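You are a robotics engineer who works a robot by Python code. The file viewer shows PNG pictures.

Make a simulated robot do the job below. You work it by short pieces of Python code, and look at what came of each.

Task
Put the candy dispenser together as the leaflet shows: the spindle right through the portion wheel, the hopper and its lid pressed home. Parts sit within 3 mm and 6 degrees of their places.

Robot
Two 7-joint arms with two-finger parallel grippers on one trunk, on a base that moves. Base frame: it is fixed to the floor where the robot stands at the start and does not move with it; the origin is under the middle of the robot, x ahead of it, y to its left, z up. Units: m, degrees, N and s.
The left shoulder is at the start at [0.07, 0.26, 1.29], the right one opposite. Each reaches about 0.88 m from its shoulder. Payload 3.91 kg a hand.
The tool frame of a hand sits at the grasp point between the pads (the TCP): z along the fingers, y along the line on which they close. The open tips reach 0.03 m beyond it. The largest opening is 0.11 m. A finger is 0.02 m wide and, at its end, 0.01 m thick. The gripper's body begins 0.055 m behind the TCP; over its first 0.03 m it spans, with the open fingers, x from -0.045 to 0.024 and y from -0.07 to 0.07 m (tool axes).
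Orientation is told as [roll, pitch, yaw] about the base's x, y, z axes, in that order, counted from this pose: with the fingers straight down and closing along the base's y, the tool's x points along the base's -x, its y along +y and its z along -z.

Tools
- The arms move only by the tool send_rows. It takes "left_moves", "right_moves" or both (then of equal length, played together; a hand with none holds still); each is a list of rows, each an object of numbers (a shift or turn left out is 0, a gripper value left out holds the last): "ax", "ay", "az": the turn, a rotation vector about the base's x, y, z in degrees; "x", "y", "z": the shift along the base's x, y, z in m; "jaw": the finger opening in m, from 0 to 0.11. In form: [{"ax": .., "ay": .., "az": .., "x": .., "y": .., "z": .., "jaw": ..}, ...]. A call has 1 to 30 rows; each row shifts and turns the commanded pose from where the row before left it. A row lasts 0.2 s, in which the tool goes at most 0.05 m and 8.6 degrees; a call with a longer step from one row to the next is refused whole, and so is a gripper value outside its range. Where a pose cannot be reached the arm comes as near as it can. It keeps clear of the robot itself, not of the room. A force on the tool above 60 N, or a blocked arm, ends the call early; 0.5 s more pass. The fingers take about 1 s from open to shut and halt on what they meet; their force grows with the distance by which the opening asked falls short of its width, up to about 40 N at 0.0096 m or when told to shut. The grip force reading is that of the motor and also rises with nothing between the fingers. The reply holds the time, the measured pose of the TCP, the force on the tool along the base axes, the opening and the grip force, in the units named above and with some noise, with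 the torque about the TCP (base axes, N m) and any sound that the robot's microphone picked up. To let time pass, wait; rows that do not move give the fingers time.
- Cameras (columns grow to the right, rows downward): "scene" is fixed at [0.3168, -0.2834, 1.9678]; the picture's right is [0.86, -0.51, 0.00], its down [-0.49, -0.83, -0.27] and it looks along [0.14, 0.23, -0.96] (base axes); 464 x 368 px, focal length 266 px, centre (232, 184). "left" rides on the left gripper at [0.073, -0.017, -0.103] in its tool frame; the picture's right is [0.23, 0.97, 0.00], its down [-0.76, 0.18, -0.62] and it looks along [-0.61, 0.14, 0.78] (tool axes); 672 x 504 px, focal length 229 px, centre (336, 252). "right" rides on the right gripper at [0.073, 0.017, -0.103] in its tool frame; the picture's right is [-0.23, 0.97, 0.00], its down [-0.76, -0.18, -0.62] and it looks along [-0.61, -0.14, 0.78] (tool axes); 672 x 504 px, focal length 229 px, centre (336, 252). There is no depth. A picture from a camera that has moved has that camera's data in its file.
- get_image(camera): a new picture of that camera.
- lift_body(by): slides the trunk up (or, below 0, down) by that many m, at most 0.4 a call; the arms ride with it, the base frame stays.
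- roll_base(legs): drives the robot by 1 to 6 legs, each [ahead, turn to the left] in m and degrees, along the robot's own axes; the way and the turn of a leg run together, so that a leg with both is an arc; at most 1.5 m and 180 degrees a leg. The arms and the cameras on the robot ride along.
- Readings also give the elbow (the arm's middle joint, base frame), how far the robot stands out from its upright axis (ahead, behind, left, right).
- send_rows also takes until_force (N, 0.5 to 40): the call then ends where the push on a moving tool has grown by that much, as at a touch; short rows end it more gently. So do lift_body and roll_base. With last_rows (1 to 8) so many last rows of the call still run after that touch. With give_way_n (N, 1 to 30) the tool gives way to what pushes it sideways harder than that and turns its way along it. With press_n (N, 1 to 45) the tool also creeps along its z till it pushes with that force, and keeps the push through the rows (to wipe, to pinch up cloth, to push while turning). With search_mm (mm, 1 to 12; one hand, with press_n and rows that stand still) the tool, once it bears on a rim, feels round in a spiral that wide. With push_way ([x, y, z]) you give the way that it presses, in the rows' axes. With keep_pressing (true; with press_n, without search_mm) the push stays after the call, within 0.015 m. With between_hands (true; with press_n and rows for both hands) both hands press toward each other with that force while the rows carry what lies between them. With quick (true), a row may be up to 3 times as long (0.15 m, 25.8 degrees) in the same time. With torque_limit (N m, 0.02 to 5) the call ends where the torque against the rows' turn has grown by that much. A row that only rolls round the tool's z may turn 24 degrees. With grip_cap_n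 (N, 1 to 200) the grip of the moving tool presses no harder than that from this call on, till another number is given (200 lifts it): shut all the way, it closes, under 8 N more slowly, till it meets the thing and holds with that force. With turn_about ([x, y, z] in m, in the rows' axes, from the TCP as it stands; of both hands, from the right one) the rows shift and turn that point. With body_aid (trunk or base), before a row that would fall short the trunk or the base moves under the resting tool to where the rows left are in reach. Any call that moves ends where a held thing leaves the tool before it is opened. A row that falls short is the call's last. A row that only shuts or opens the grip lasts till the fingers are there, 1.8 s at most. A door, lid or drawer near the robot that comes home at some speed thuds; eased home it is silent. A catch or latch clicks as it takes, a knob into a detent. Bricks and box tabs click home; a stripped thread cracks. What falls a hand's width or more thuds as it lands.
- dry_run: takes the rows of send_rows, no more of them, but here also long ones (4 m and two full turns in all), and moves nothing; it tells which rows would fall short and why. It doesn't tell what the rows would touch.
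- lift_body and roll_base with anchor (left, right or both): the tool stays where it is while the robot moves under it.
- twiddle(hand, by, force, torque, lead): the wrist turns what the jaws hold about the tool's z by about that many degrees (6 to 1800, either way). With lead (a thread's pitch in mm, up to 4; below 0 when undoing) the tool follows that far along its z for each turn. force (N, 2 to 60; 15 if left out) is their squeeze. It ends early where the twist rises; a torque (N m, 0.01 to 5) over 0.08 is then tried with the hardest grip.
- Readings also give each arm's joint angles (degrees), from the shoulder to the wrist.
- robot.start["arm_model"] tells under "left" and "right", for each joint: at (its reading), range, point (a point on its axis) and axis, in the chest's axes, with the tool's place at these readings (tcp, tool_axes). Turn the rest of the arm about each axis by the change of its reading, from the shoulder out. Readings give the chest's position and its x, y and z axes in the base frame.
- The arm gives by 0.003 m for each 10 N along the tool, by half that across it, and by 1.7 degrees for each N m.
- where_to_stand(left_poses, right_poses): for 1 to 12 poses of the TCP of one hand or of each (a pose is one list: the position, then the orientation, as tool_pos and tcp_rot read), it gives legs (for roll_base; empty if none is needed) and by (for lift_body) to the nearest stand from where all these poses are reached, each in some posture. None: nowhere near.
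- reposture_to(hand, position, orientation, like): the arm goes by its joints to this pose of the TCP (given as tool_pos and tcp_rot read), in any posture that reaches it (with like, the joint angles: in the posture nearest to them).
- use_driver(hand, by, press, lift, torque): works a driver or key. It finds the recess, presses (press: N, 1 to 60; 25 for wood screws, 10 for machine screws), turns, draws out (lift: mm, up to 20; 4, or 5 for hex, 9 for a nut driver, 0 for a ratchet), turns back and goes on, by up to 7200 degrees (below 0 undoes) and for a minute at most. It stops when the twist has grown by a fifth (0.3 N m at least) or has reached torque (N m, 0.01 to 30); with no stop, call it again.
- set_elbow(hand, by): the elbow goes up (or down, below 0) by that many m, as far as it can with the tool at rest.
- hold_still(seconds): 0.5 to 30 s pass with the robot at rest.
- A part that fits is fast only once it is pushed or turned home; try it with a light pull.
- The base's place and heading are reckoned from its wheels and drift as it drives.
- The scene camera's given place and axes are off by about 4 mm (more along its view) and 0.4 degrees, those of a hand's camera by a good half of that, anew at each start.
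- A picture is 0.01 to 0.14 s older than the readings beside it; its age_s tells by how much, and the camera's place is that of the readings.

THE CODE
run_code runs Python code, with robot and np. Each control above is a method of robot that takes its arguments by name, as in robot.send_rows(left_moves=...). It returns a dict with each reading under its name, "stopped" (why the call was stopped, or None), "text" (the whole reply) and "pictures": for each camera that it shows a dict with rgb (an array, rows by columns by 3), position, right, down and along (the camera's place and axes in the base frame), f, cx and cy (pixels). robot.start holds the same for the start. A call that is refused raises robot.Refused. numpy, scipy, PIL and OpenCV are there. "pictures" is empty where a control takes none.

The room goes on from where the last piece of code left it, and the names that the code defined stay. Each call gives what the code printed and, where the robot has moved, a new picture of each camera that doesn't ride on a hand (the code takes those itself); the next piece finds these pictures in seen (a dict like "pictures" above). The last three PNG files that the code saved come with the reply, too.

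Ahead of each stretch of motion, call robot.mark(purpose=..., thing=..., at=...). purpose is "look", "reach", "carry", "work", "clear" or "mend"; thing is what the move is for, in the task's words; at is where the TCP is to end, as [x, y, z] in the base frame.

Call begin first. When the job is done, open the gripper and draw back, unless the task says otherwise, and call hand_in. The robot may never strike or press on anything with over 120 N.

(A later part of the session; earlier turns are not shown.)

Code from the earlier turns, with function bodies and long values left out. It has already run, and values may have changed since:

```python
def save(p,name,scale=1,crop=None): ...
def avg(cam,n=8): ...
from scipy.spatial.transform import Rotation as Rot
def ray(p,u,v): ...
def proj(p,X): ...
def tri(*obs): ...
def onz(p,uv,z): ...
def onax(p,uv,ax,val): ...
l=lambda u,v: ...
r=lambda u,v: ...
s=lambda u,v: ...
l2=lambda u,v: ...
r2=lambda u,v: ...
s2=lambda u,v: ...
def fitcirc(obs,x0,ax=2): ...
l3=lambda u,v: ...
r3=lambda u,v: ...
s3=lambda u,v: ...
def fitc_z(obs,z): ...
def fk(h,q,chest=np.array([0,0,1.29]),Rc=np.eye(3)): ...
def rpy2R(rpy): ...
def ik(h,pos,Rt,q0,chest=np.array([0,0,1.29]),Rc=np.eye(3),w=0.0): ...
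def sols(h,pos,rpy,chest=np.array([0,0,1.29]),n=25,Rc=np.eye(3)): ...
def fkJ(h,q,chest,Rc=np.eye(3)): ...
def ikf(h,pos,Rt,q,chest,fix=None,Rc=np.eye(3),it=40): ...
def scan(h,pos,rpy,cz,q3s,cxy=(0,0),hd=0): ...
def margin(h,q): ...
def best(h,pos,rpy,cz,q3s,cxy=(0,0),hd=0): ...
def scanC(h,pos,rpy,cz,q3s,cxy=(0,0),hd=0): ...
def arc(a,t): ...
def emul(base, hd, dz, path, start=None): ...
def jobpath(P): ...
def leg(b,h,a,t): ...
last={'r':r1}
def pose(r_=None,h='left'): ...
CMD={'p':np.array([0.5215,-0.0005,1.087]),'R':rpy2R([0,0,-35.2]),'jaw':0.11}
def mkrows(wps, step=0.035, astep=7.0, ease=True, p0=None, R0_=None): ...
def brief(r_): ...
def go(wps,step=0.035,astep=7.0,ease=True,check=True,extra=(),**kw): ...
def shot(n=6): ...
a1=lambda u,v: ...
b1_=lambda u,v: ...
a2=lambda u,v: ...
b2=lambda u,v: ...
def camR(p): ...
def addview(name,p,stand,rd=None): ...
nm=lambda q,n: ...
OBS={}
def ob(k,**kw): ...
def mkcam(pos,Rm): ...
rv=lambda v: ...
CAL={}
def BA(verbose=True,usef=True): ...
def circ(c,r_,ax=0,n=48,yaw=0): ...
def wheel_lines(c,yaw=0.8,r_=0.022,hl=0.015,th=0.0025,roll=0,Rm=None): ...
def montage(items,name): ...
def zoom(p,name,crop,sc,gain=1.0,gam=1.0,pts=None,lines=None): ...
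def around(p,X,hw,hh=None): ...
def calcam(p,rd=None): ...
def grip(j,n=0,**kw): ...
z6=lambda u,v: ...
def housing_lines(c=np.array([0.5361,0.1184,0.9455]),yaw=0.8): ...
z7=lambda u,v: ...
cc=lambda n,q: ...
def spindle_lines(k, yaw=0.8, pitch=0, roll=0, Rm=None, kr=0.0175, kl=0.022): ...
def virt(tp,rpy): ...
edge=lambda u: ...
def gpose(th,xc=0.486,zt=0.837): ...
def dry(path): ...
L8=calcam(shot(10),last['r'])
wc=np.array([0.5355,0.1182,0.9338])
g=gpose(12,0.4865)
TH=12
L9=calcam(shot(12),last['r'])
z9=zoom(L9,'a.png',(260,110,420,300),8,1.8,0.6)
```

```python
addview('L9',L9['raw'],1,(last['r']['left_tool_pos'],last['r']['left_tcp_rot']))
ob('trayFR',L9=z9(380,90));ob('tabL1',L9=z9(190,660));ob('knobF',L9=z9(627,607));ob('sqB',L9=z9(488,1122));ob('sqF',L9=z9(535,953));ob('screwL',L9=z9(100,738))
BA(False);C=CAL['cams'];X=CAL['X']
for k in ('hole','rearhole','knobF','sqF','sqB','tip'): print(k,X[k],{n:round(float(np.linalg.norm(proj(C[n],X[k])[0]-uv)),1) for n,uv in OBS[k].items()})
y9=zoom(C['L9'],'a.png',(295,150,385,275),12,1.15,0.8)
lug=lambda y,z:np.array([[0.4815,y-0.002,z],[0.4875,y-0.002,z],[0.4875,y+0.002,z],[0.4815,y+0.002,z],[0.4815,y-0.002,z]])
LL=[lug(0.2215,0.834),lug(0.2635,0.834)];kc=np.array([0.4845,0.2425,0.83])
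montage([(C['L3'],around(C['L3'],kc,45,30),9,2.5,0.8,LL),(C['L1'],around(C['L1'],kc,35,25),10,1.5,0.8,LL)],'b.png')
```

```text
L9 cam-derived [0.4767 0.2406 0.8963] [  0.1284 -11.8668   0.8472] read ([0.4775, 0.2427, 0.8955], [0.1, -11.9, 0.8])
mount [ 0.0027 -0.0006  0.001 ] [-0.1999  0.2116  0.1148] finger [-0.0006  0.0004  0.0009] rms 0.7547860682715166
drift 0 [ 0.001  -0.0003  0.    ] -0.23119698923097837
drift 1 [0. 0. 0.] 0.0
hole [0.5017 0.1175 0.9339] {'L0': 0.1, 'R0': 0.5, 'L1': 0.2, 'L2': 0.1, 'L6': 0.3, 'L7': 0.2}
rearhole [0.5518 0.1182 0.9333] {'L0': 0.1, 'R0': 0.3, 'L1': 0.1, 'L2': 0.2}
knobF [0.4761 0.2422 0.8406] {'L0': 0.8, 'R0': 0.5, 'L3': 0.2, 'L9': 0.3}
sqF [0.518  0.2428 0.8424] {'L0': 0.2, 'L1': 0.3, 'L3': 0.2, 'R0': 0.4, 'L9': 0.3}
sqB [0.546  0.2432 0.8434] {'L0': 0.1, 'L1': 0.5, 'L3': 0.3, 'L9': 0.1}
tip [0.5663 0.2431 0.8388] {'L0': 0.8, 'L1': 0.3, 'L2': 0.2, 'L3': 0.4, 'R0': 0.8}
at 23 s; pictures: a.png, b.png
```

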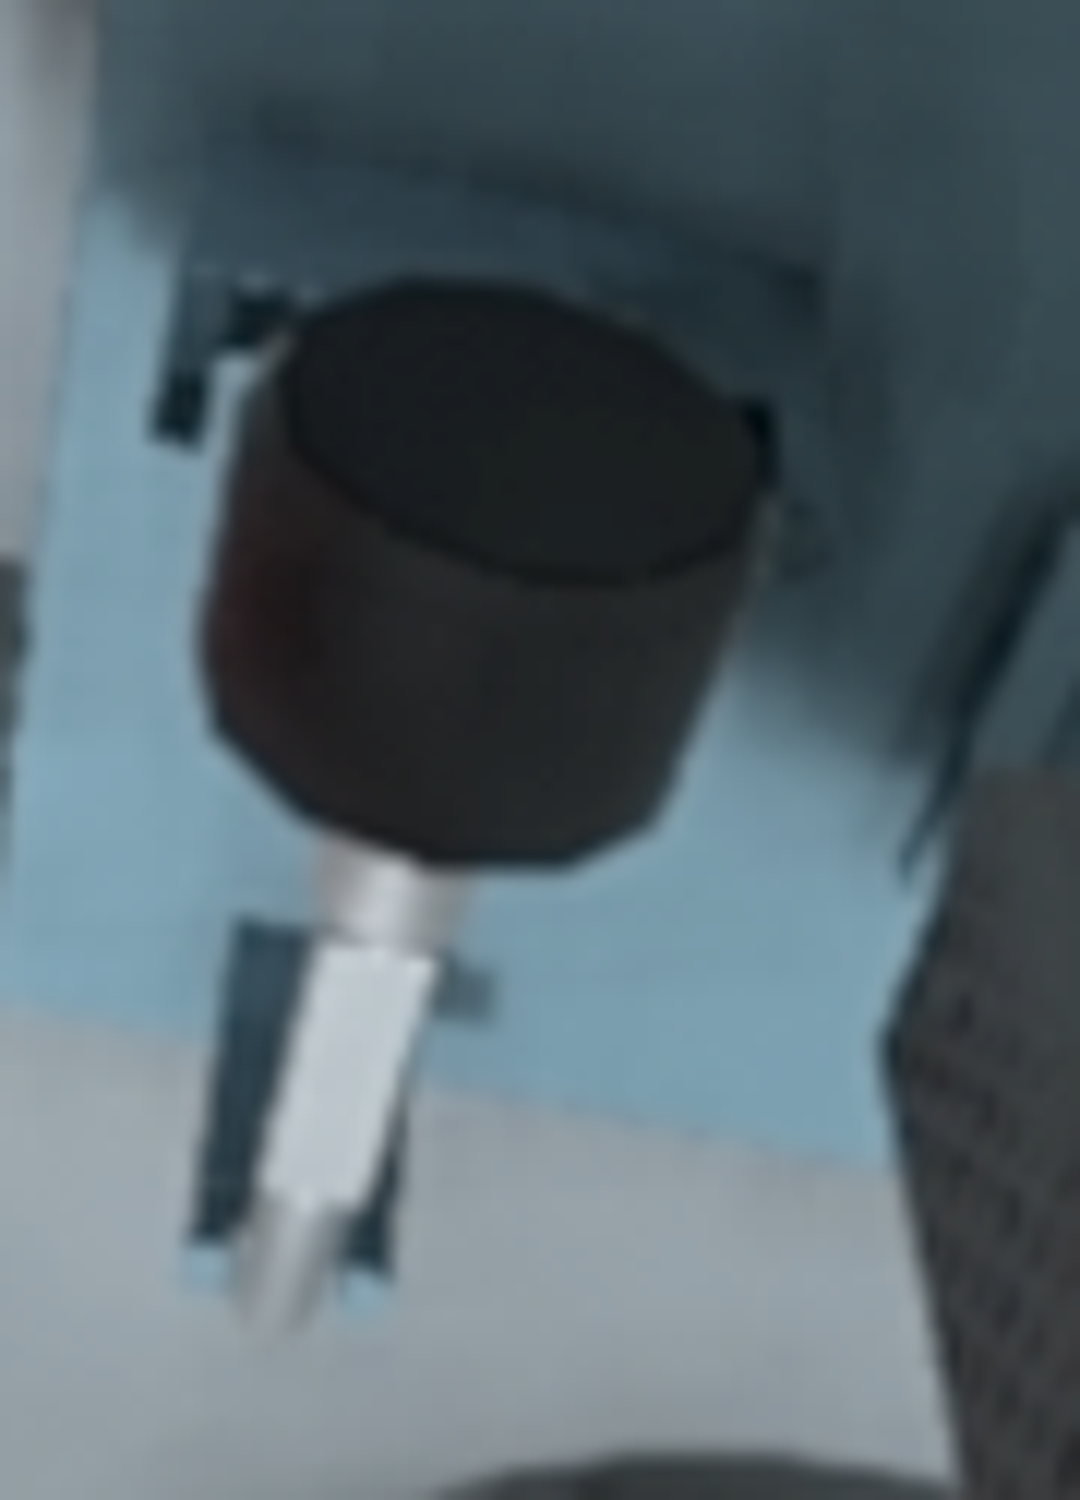

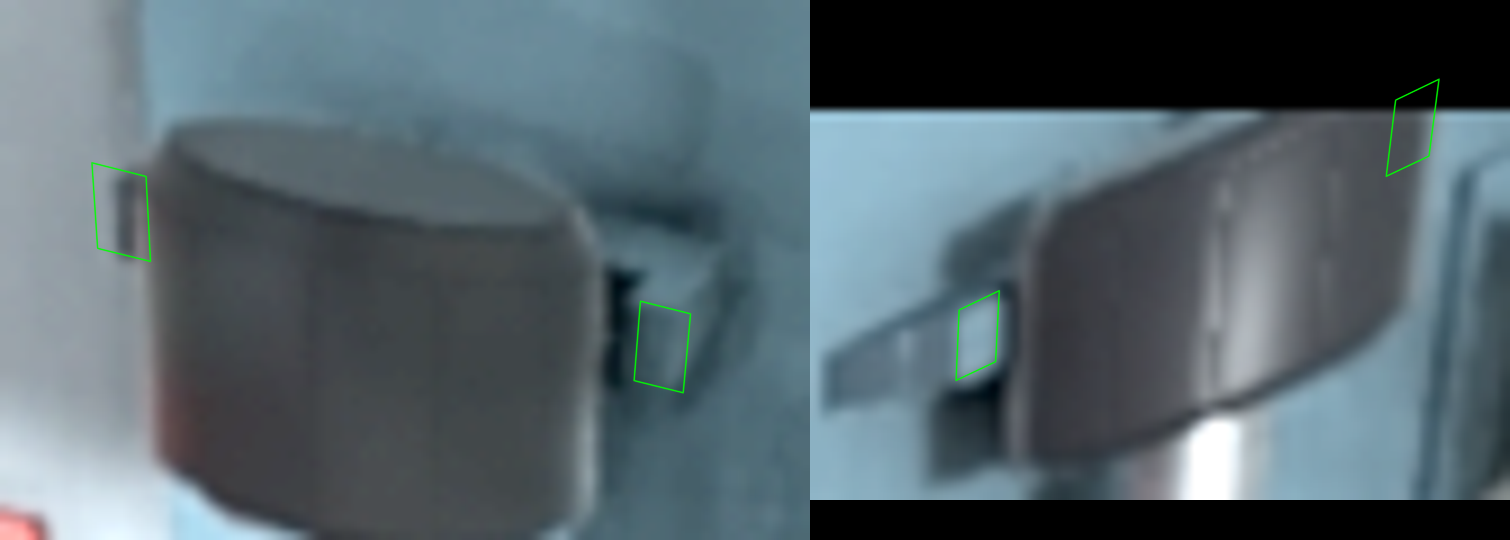

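```python
cr=around(C['L1'],kc,35,25)
print('lug near edge',tri(y9(178,441),(C['L1'],((980-810)/10+cr[0],297/10+cr[1]))))
def spindle_lines(k,yaw=0.8,pitch=0,roll=0,Rm=None,kr=0.0172,kl=0.0235):
    Rm=rv([0,0,np.radians(yaw)])@rv([0,np.radians(pitch),0])@rv([np.radians(roll),0,0]) if Rm is None else Rm
    sq=lambda x,h:np.array([[x,-h,-h],[x,h,-h],[x,h,h],[x,-h,h],[x,-h,-h]])
    R15=rv([np.radians(15),0,0])
    Ls=[circ([0,0,0],kr-0.002,n=12)@R15.T,circ([kl,0,0],kr,n=12)@R15.T,circ([0.0415,0,0],0.0056),sq(0.0415,0.004),sq(0.070,0.004),circ([0.088,0,0],0.0038),circ([0.092,0,0],0.002)]
    for a in (-1,1): Ls.append(np.array([[0.0415,a*.004,.004],[0.070,a*.004,.004]]))
    return [L_@Rm.T+k for L_ in Ls]
kf=np.array([0.476,0.2423,0.8393]);SL=spindle_lines(kf,yaw=0.7);mid=kf+[0.036,0,0]
montage([(C['L9'],around(C['L9'],mid,35,55),11,1.3,0.7,SL),(C['L3'],around(C['L3'],mid+[0.006,0,0],35,68),9,1.3,0.7,SL)],'a.png')
montage([(C['L1'],around(C['L1'],mid+[0.01,0,0],36,58),10,1.,0.7,SL),(C['R0'],around(C['R0'],mid,30,40),13,1.,0.7,SL)],'b.png')
```

```text
lug near edge (array([0.4822, 0.2212, 0.838 ]), array([0.0019, 0.0019]))
at 23 s; pictures: a.png, b.png
```

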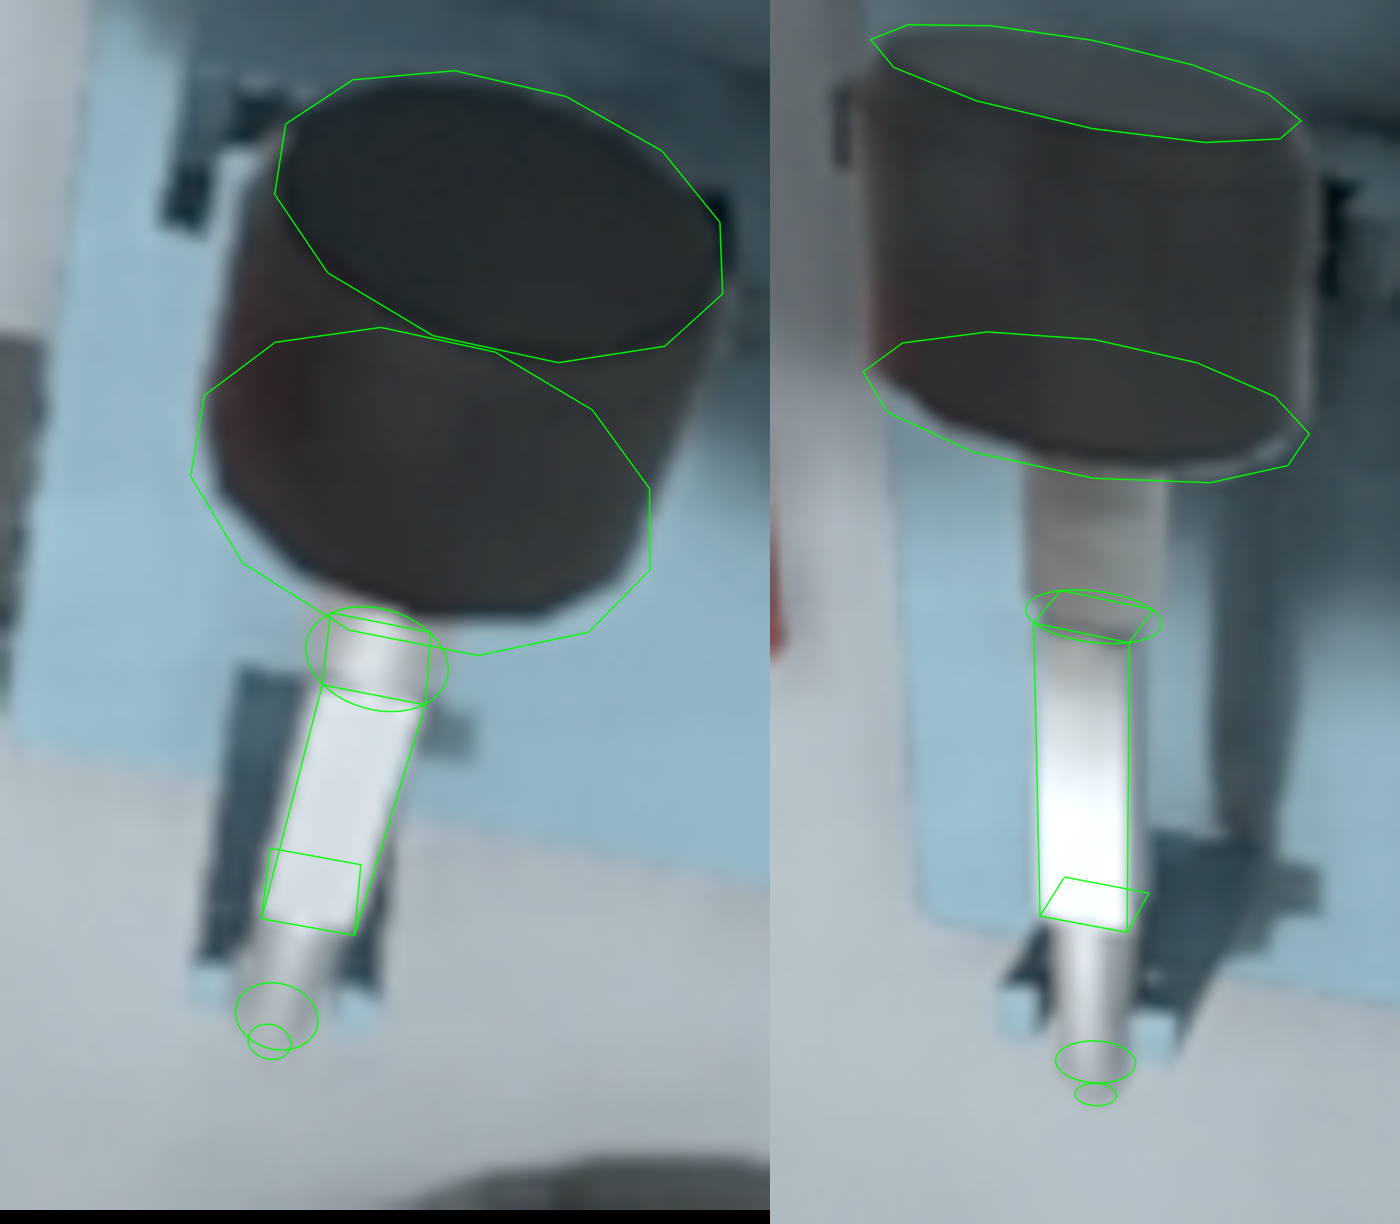

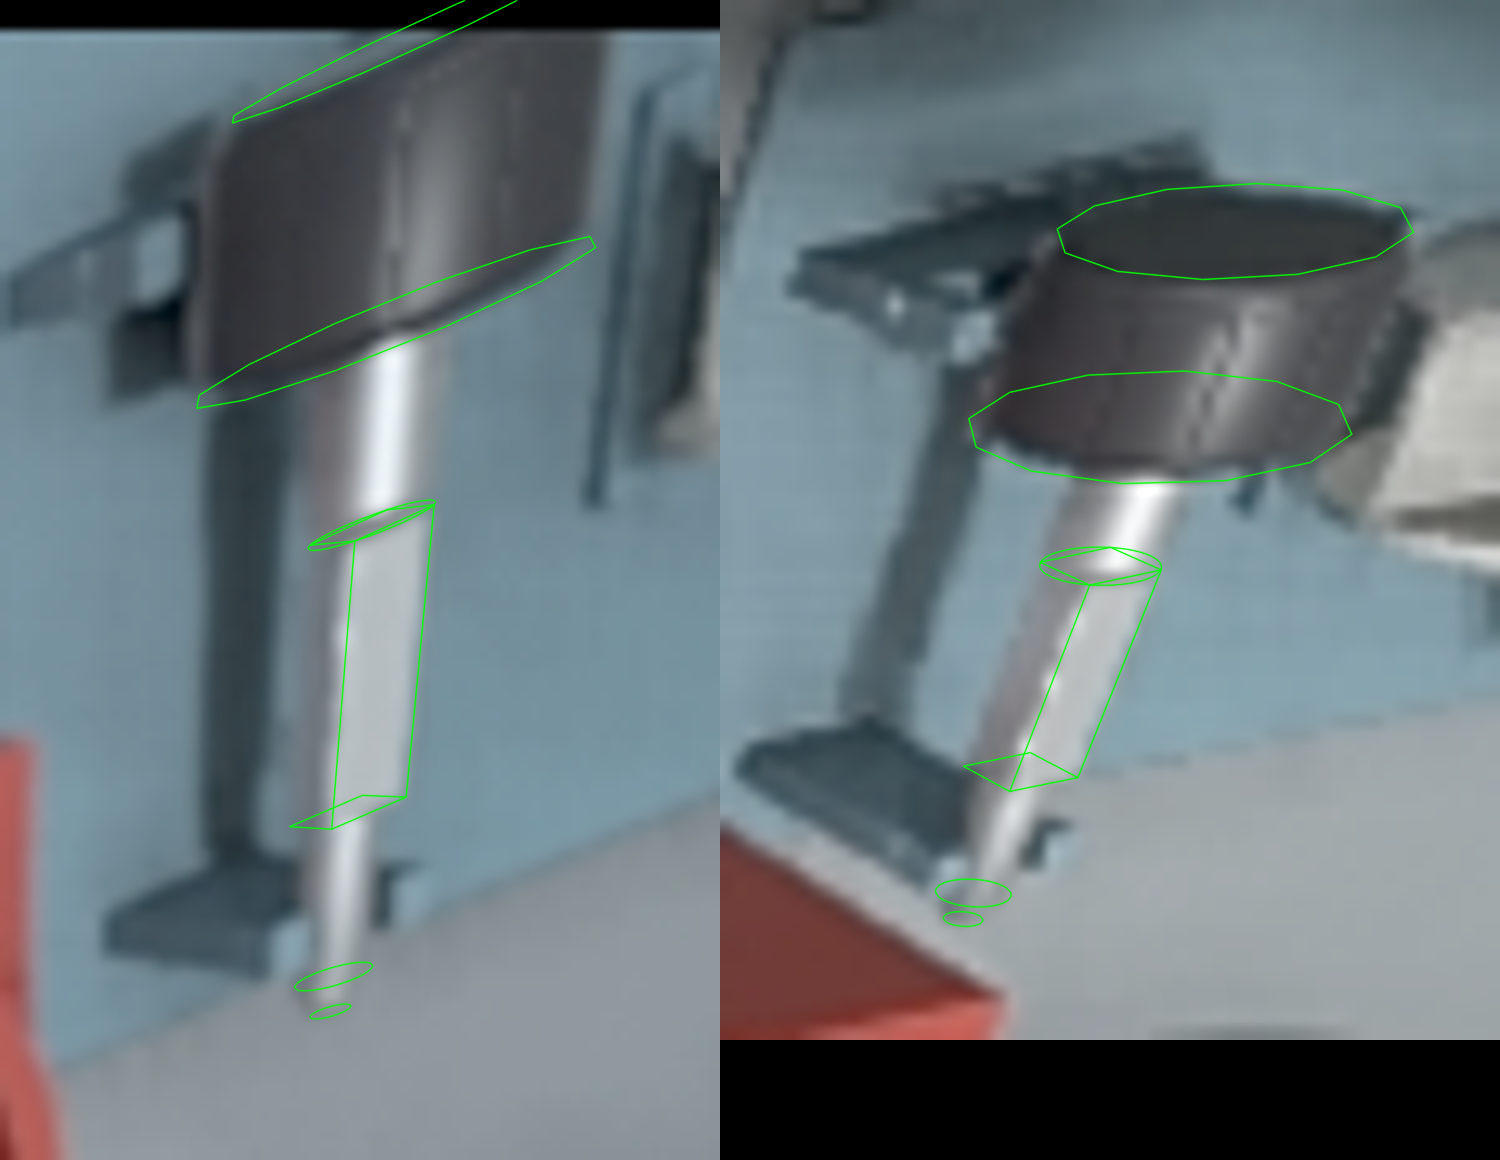

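```python
def box(x0,x1,y0,y1,z0,z1):
    Ls=[np.array([[x0,y0,z],[x1,y0,z],[x1,y1,z],[x0,y1,z],[x0,y0,z]]) for z in (z0,z1)]
    return Ls+[np.array([[x,y,z0],[x,y,z1]]) for x in (x0,x1) for y in (y0,y1)]
LL=box(0.4815,0.4875,0.2195,0.2232,0.823,0.834)+box(0.4815,0.4875,0.2615,0.2652,0.823,0.834)+box(0.4815,0.4875,0.2195,0.2652,0.8035,0.823)
montage([(C['L9'],around(C['L9'],kc,36,30),11,1.5,0.8,LL),(C['L9'],around(C['L9'],kc,36,30),11,1.5,0.8,None)],'a.png')
montage([(C['L0'],around(C['L0'],kc,26,20),15,1.5,0.8,LL),(C['L2'],around(C['L2'],kc,26,20),15,1.8,0.8,LL)],'b.png')
montage([(C['R0'],around(C['R0'],kc,30,20),13,1.2,0.8,LL),(C['L1'],around(C['L1'],kc,35,25),11,1.2,0.8,LL)],'c.png')
```

```text
at 23 s; pictures: a.png, b.png, c.png
```

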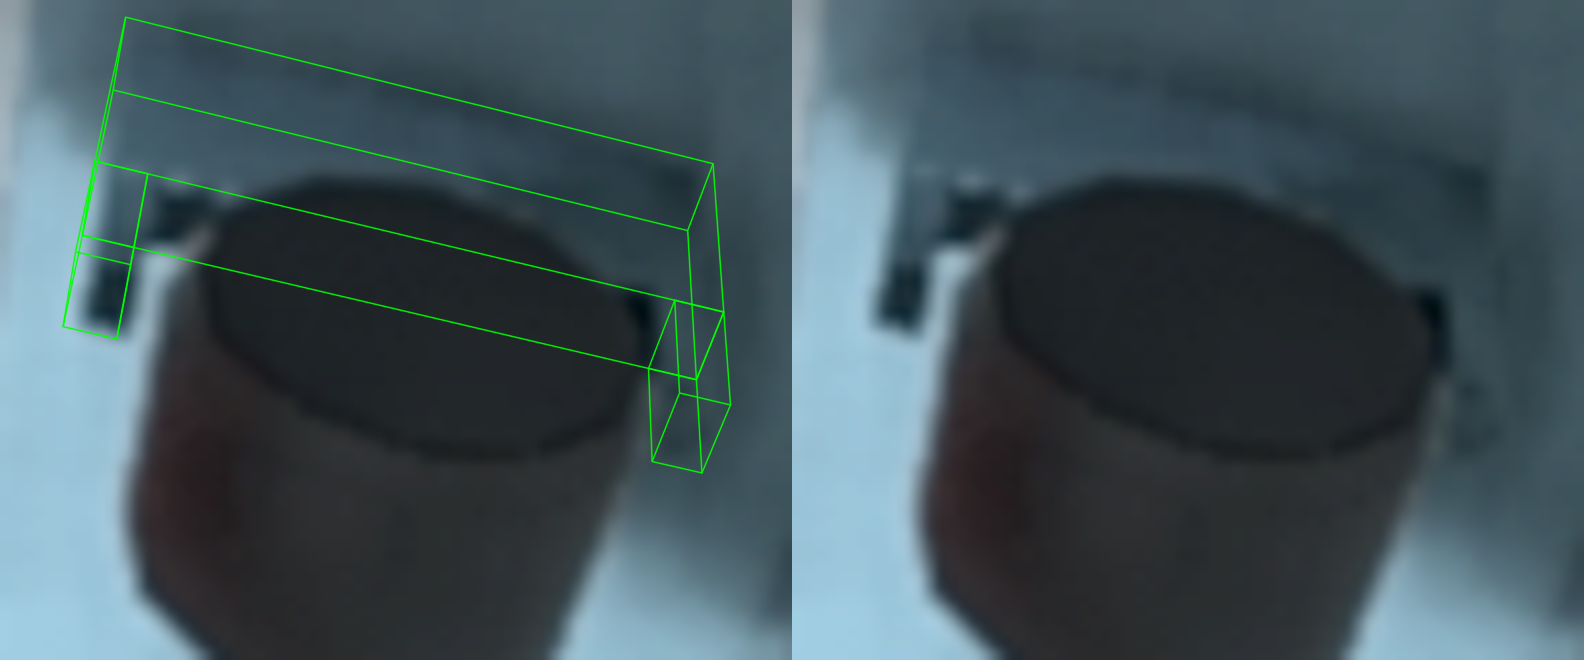

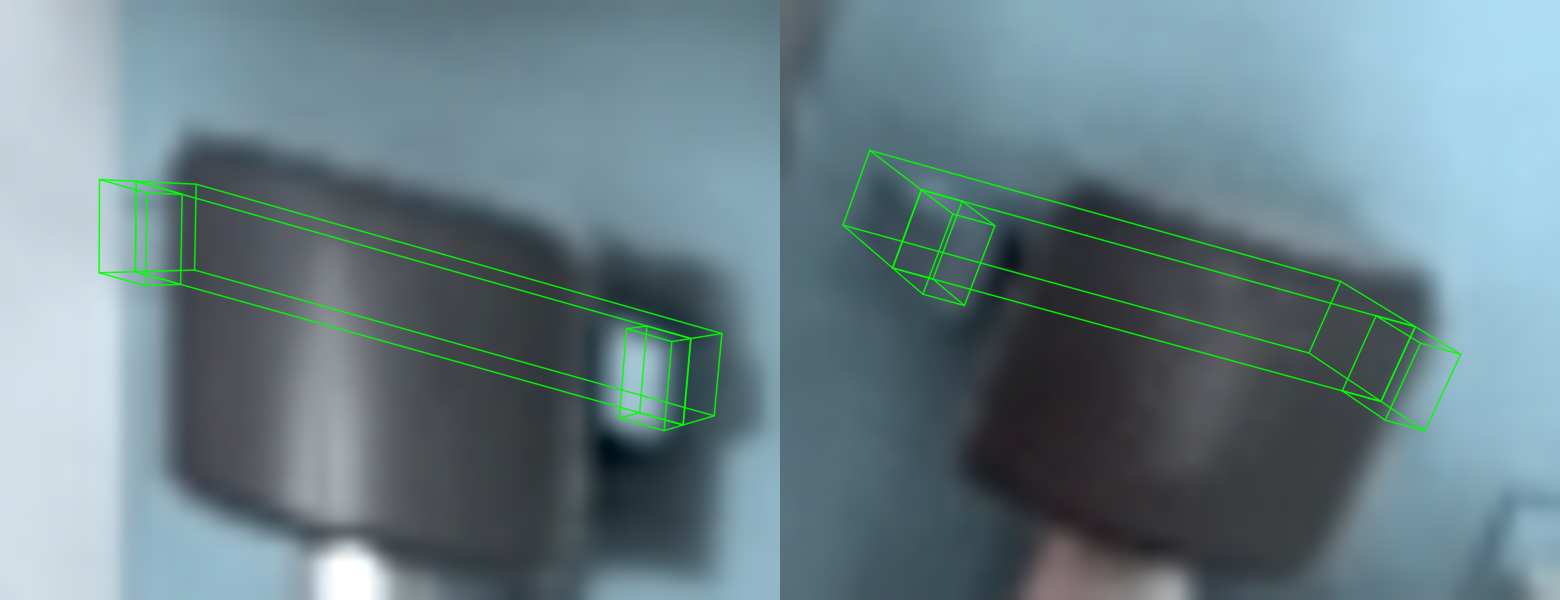

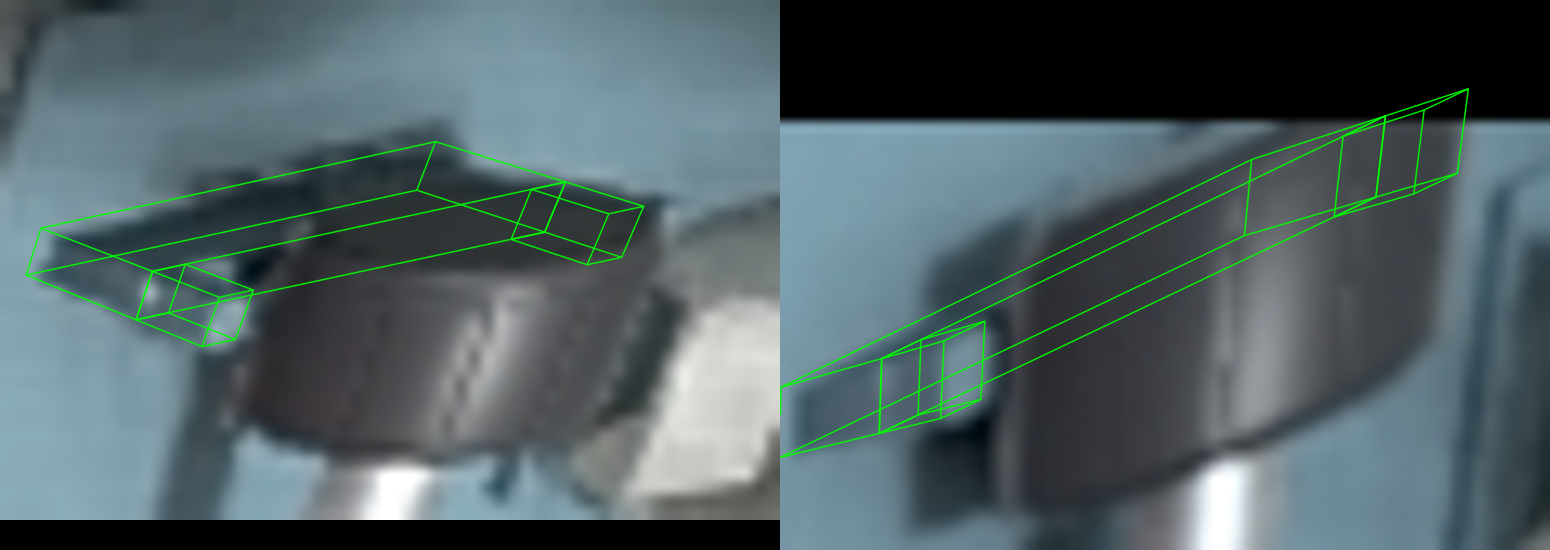

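```python
print(CAL['tools']['L9'][0],CMD['p'])
g=gpose(12,0.4855,0.8349);g[1]=0.2424;print(g)
CMD['p']=np.array([0.4775,0.2424,0.8955])
r_=go([(g,None,0.044)],step=0.008,until_force=4)
L10=calcam(shot(8),last['r'])
if not r_['stopped']:
    grip(0.0,grip_cap_n=200)
L11=calcam(shot(12),last['r'])
SL=spindle_lines(kf,yaw=0.7,kr=0.0168,kl=0.022)
montage([(L10,around(L10,mid,48,70),8,1.4,0.7,SL),(L11,around(L11,mid,48,70),8,1.4,0.7,SL)],'a.png')
```

```text
[0.4774 0.2425 0.8959] [0.478  0.2427 0.895 ]
[0.4793 0.2424 0.8651]
stopped: None | t 25.2 pos [0.4794, 0.2422, 0.8645] rot [0.0, -12.0, 0.8] F [0.2, 0.3, -0.2] T [-0.02, 0.01, 0.02] w 0.0445 gf 0.1
   q [67.2, -0.7, 121.6, 97.8, 53.9, -37.0, -146.8] elbow [0.3882, 0.0268, 1.2327] chest [-0.1109, 0.035, 1.3953]
   >> left joints allow a turn about the tool's z of: [50.0, -330.0]
tool [0.4793 0.2423 0.8655] [ -0.0037 -11.9915   0.8018]
stopped: None | t 26.2 pos [0.4798, 0.2423, 0.8649] rot [0.0, -11.9, 0.8] F [-0.8, 0.1, -0.5] T [-0.01, -0.01, 0.02] w 0.0326 gf 39.5
   q [67.2, -0.7, 121.6, 97.8, 54.0, -36.9, -146.8] elbow [0.3906, 0.0273, 1.2323] chest [-0.1108, 0.0352, 1.3953]
   >> left joints allow a turn about the tool's z of: [50.0, -330.0]
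tool [0.4797 0.2424 0.8659] [ -0.0042 -11.9231   0.8015]
at 26 s; pictures: scene, a.png
```

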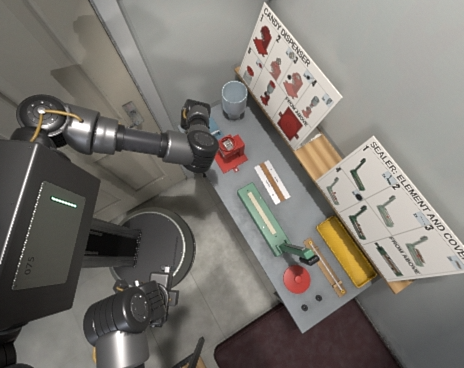

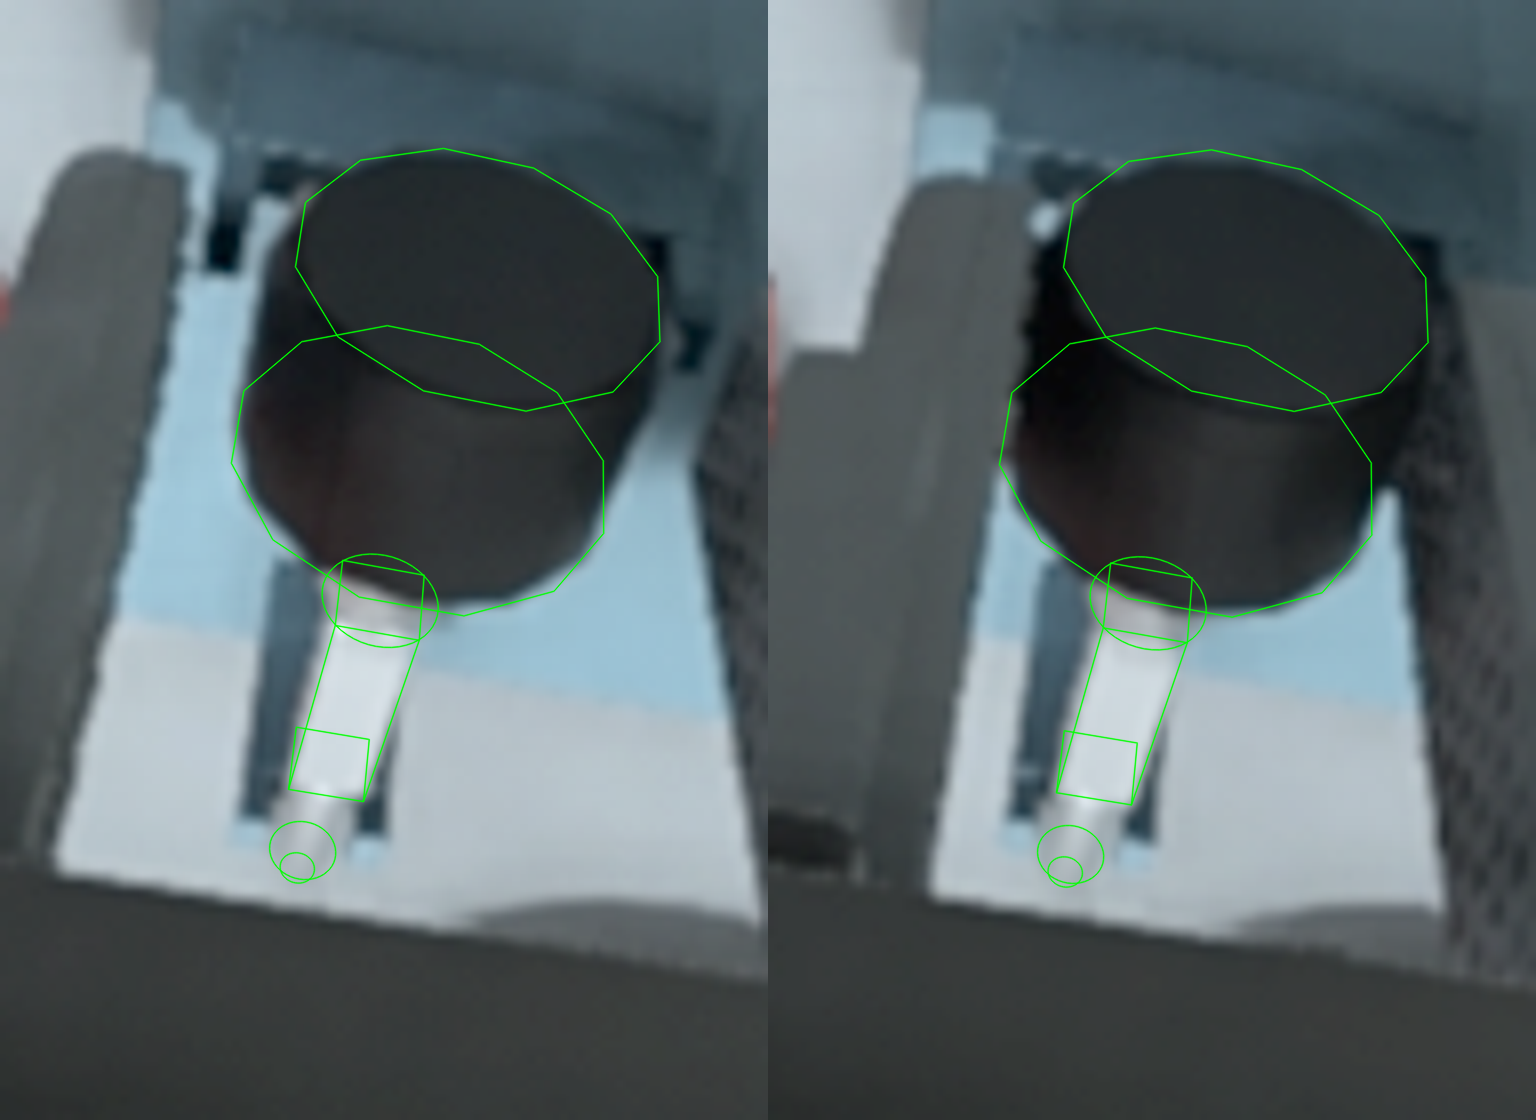

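```python
robot.mark(purpose='carry',thing='spindle',at=[0.405,0.1163,0.960])
r_=go([((0.478,0.2424,0.888),None,None),((0.42,0.212,0.93),None,None),((0.402,0.165,0.955),None,None),((0.402,0.130,0.960),None,None),((0.405,0.1163,0.960),None,None)],step=0.03)
L12=calcam(shot(12),last['r'])
z12=zoom(L12,'a.png',(250,150,410,305),9,1.4,0.7)
```

```text
stopped: None | t 28.5 pos [0.4057, 0.1167, 0.9599] rot [0.0, -11.9, 0.8] F [0.0, -0.3, -0.3] T [-0.01, 0.0, -0.03] w 0.0326 gf 39.8
   q [81.1, -23.6, 123.1, 123.7, 55.0, -36.6, -146.0] elbow [0.3073, -0.0987, 1.3258] chest [-0.1117, 0.034, 1.397]
   >> left joints allow a turn about the tool's z of: [20.0, -320.0]
tool [0.4064 0.1161 0.9612] [  0.009  -11.9254   0.8   ]
at 28 s; pictures: scene, a.png
```

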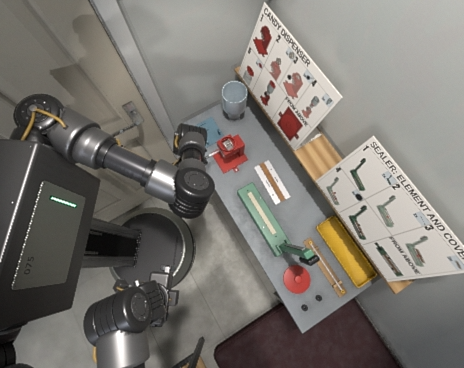

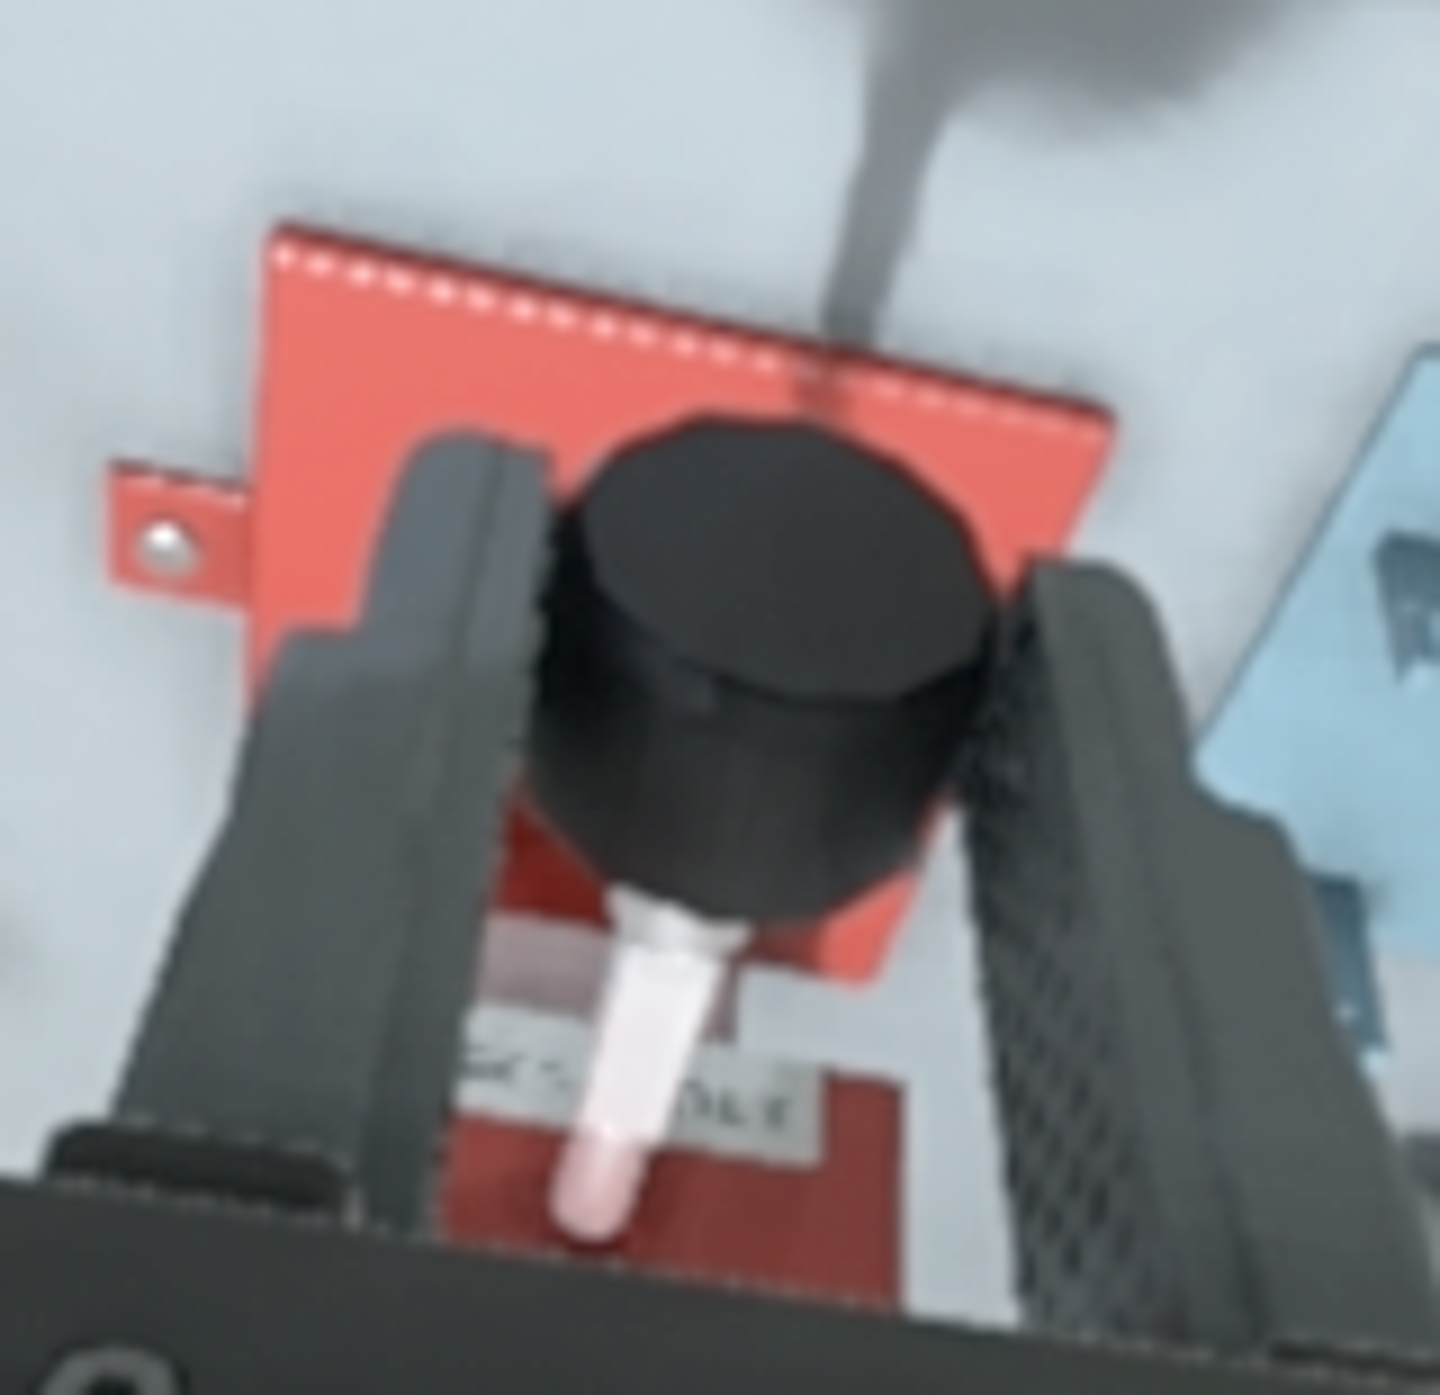

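```python
k10=zoom(L10,'a.png',(300,185,375,300),13,3.0,0.6)
k12=zoom(L12,'b.png',(300,185,375,300),13,3.0,0.6)
m10,m12=montage([(L10,(300,245,345,300),17,1.0,1.3,None),(L12,(300,245,345,300),17,1.0,1.0,None)],'c.png')
```

```text
at 28 s; pictures: a.png, b.png, c.png
```

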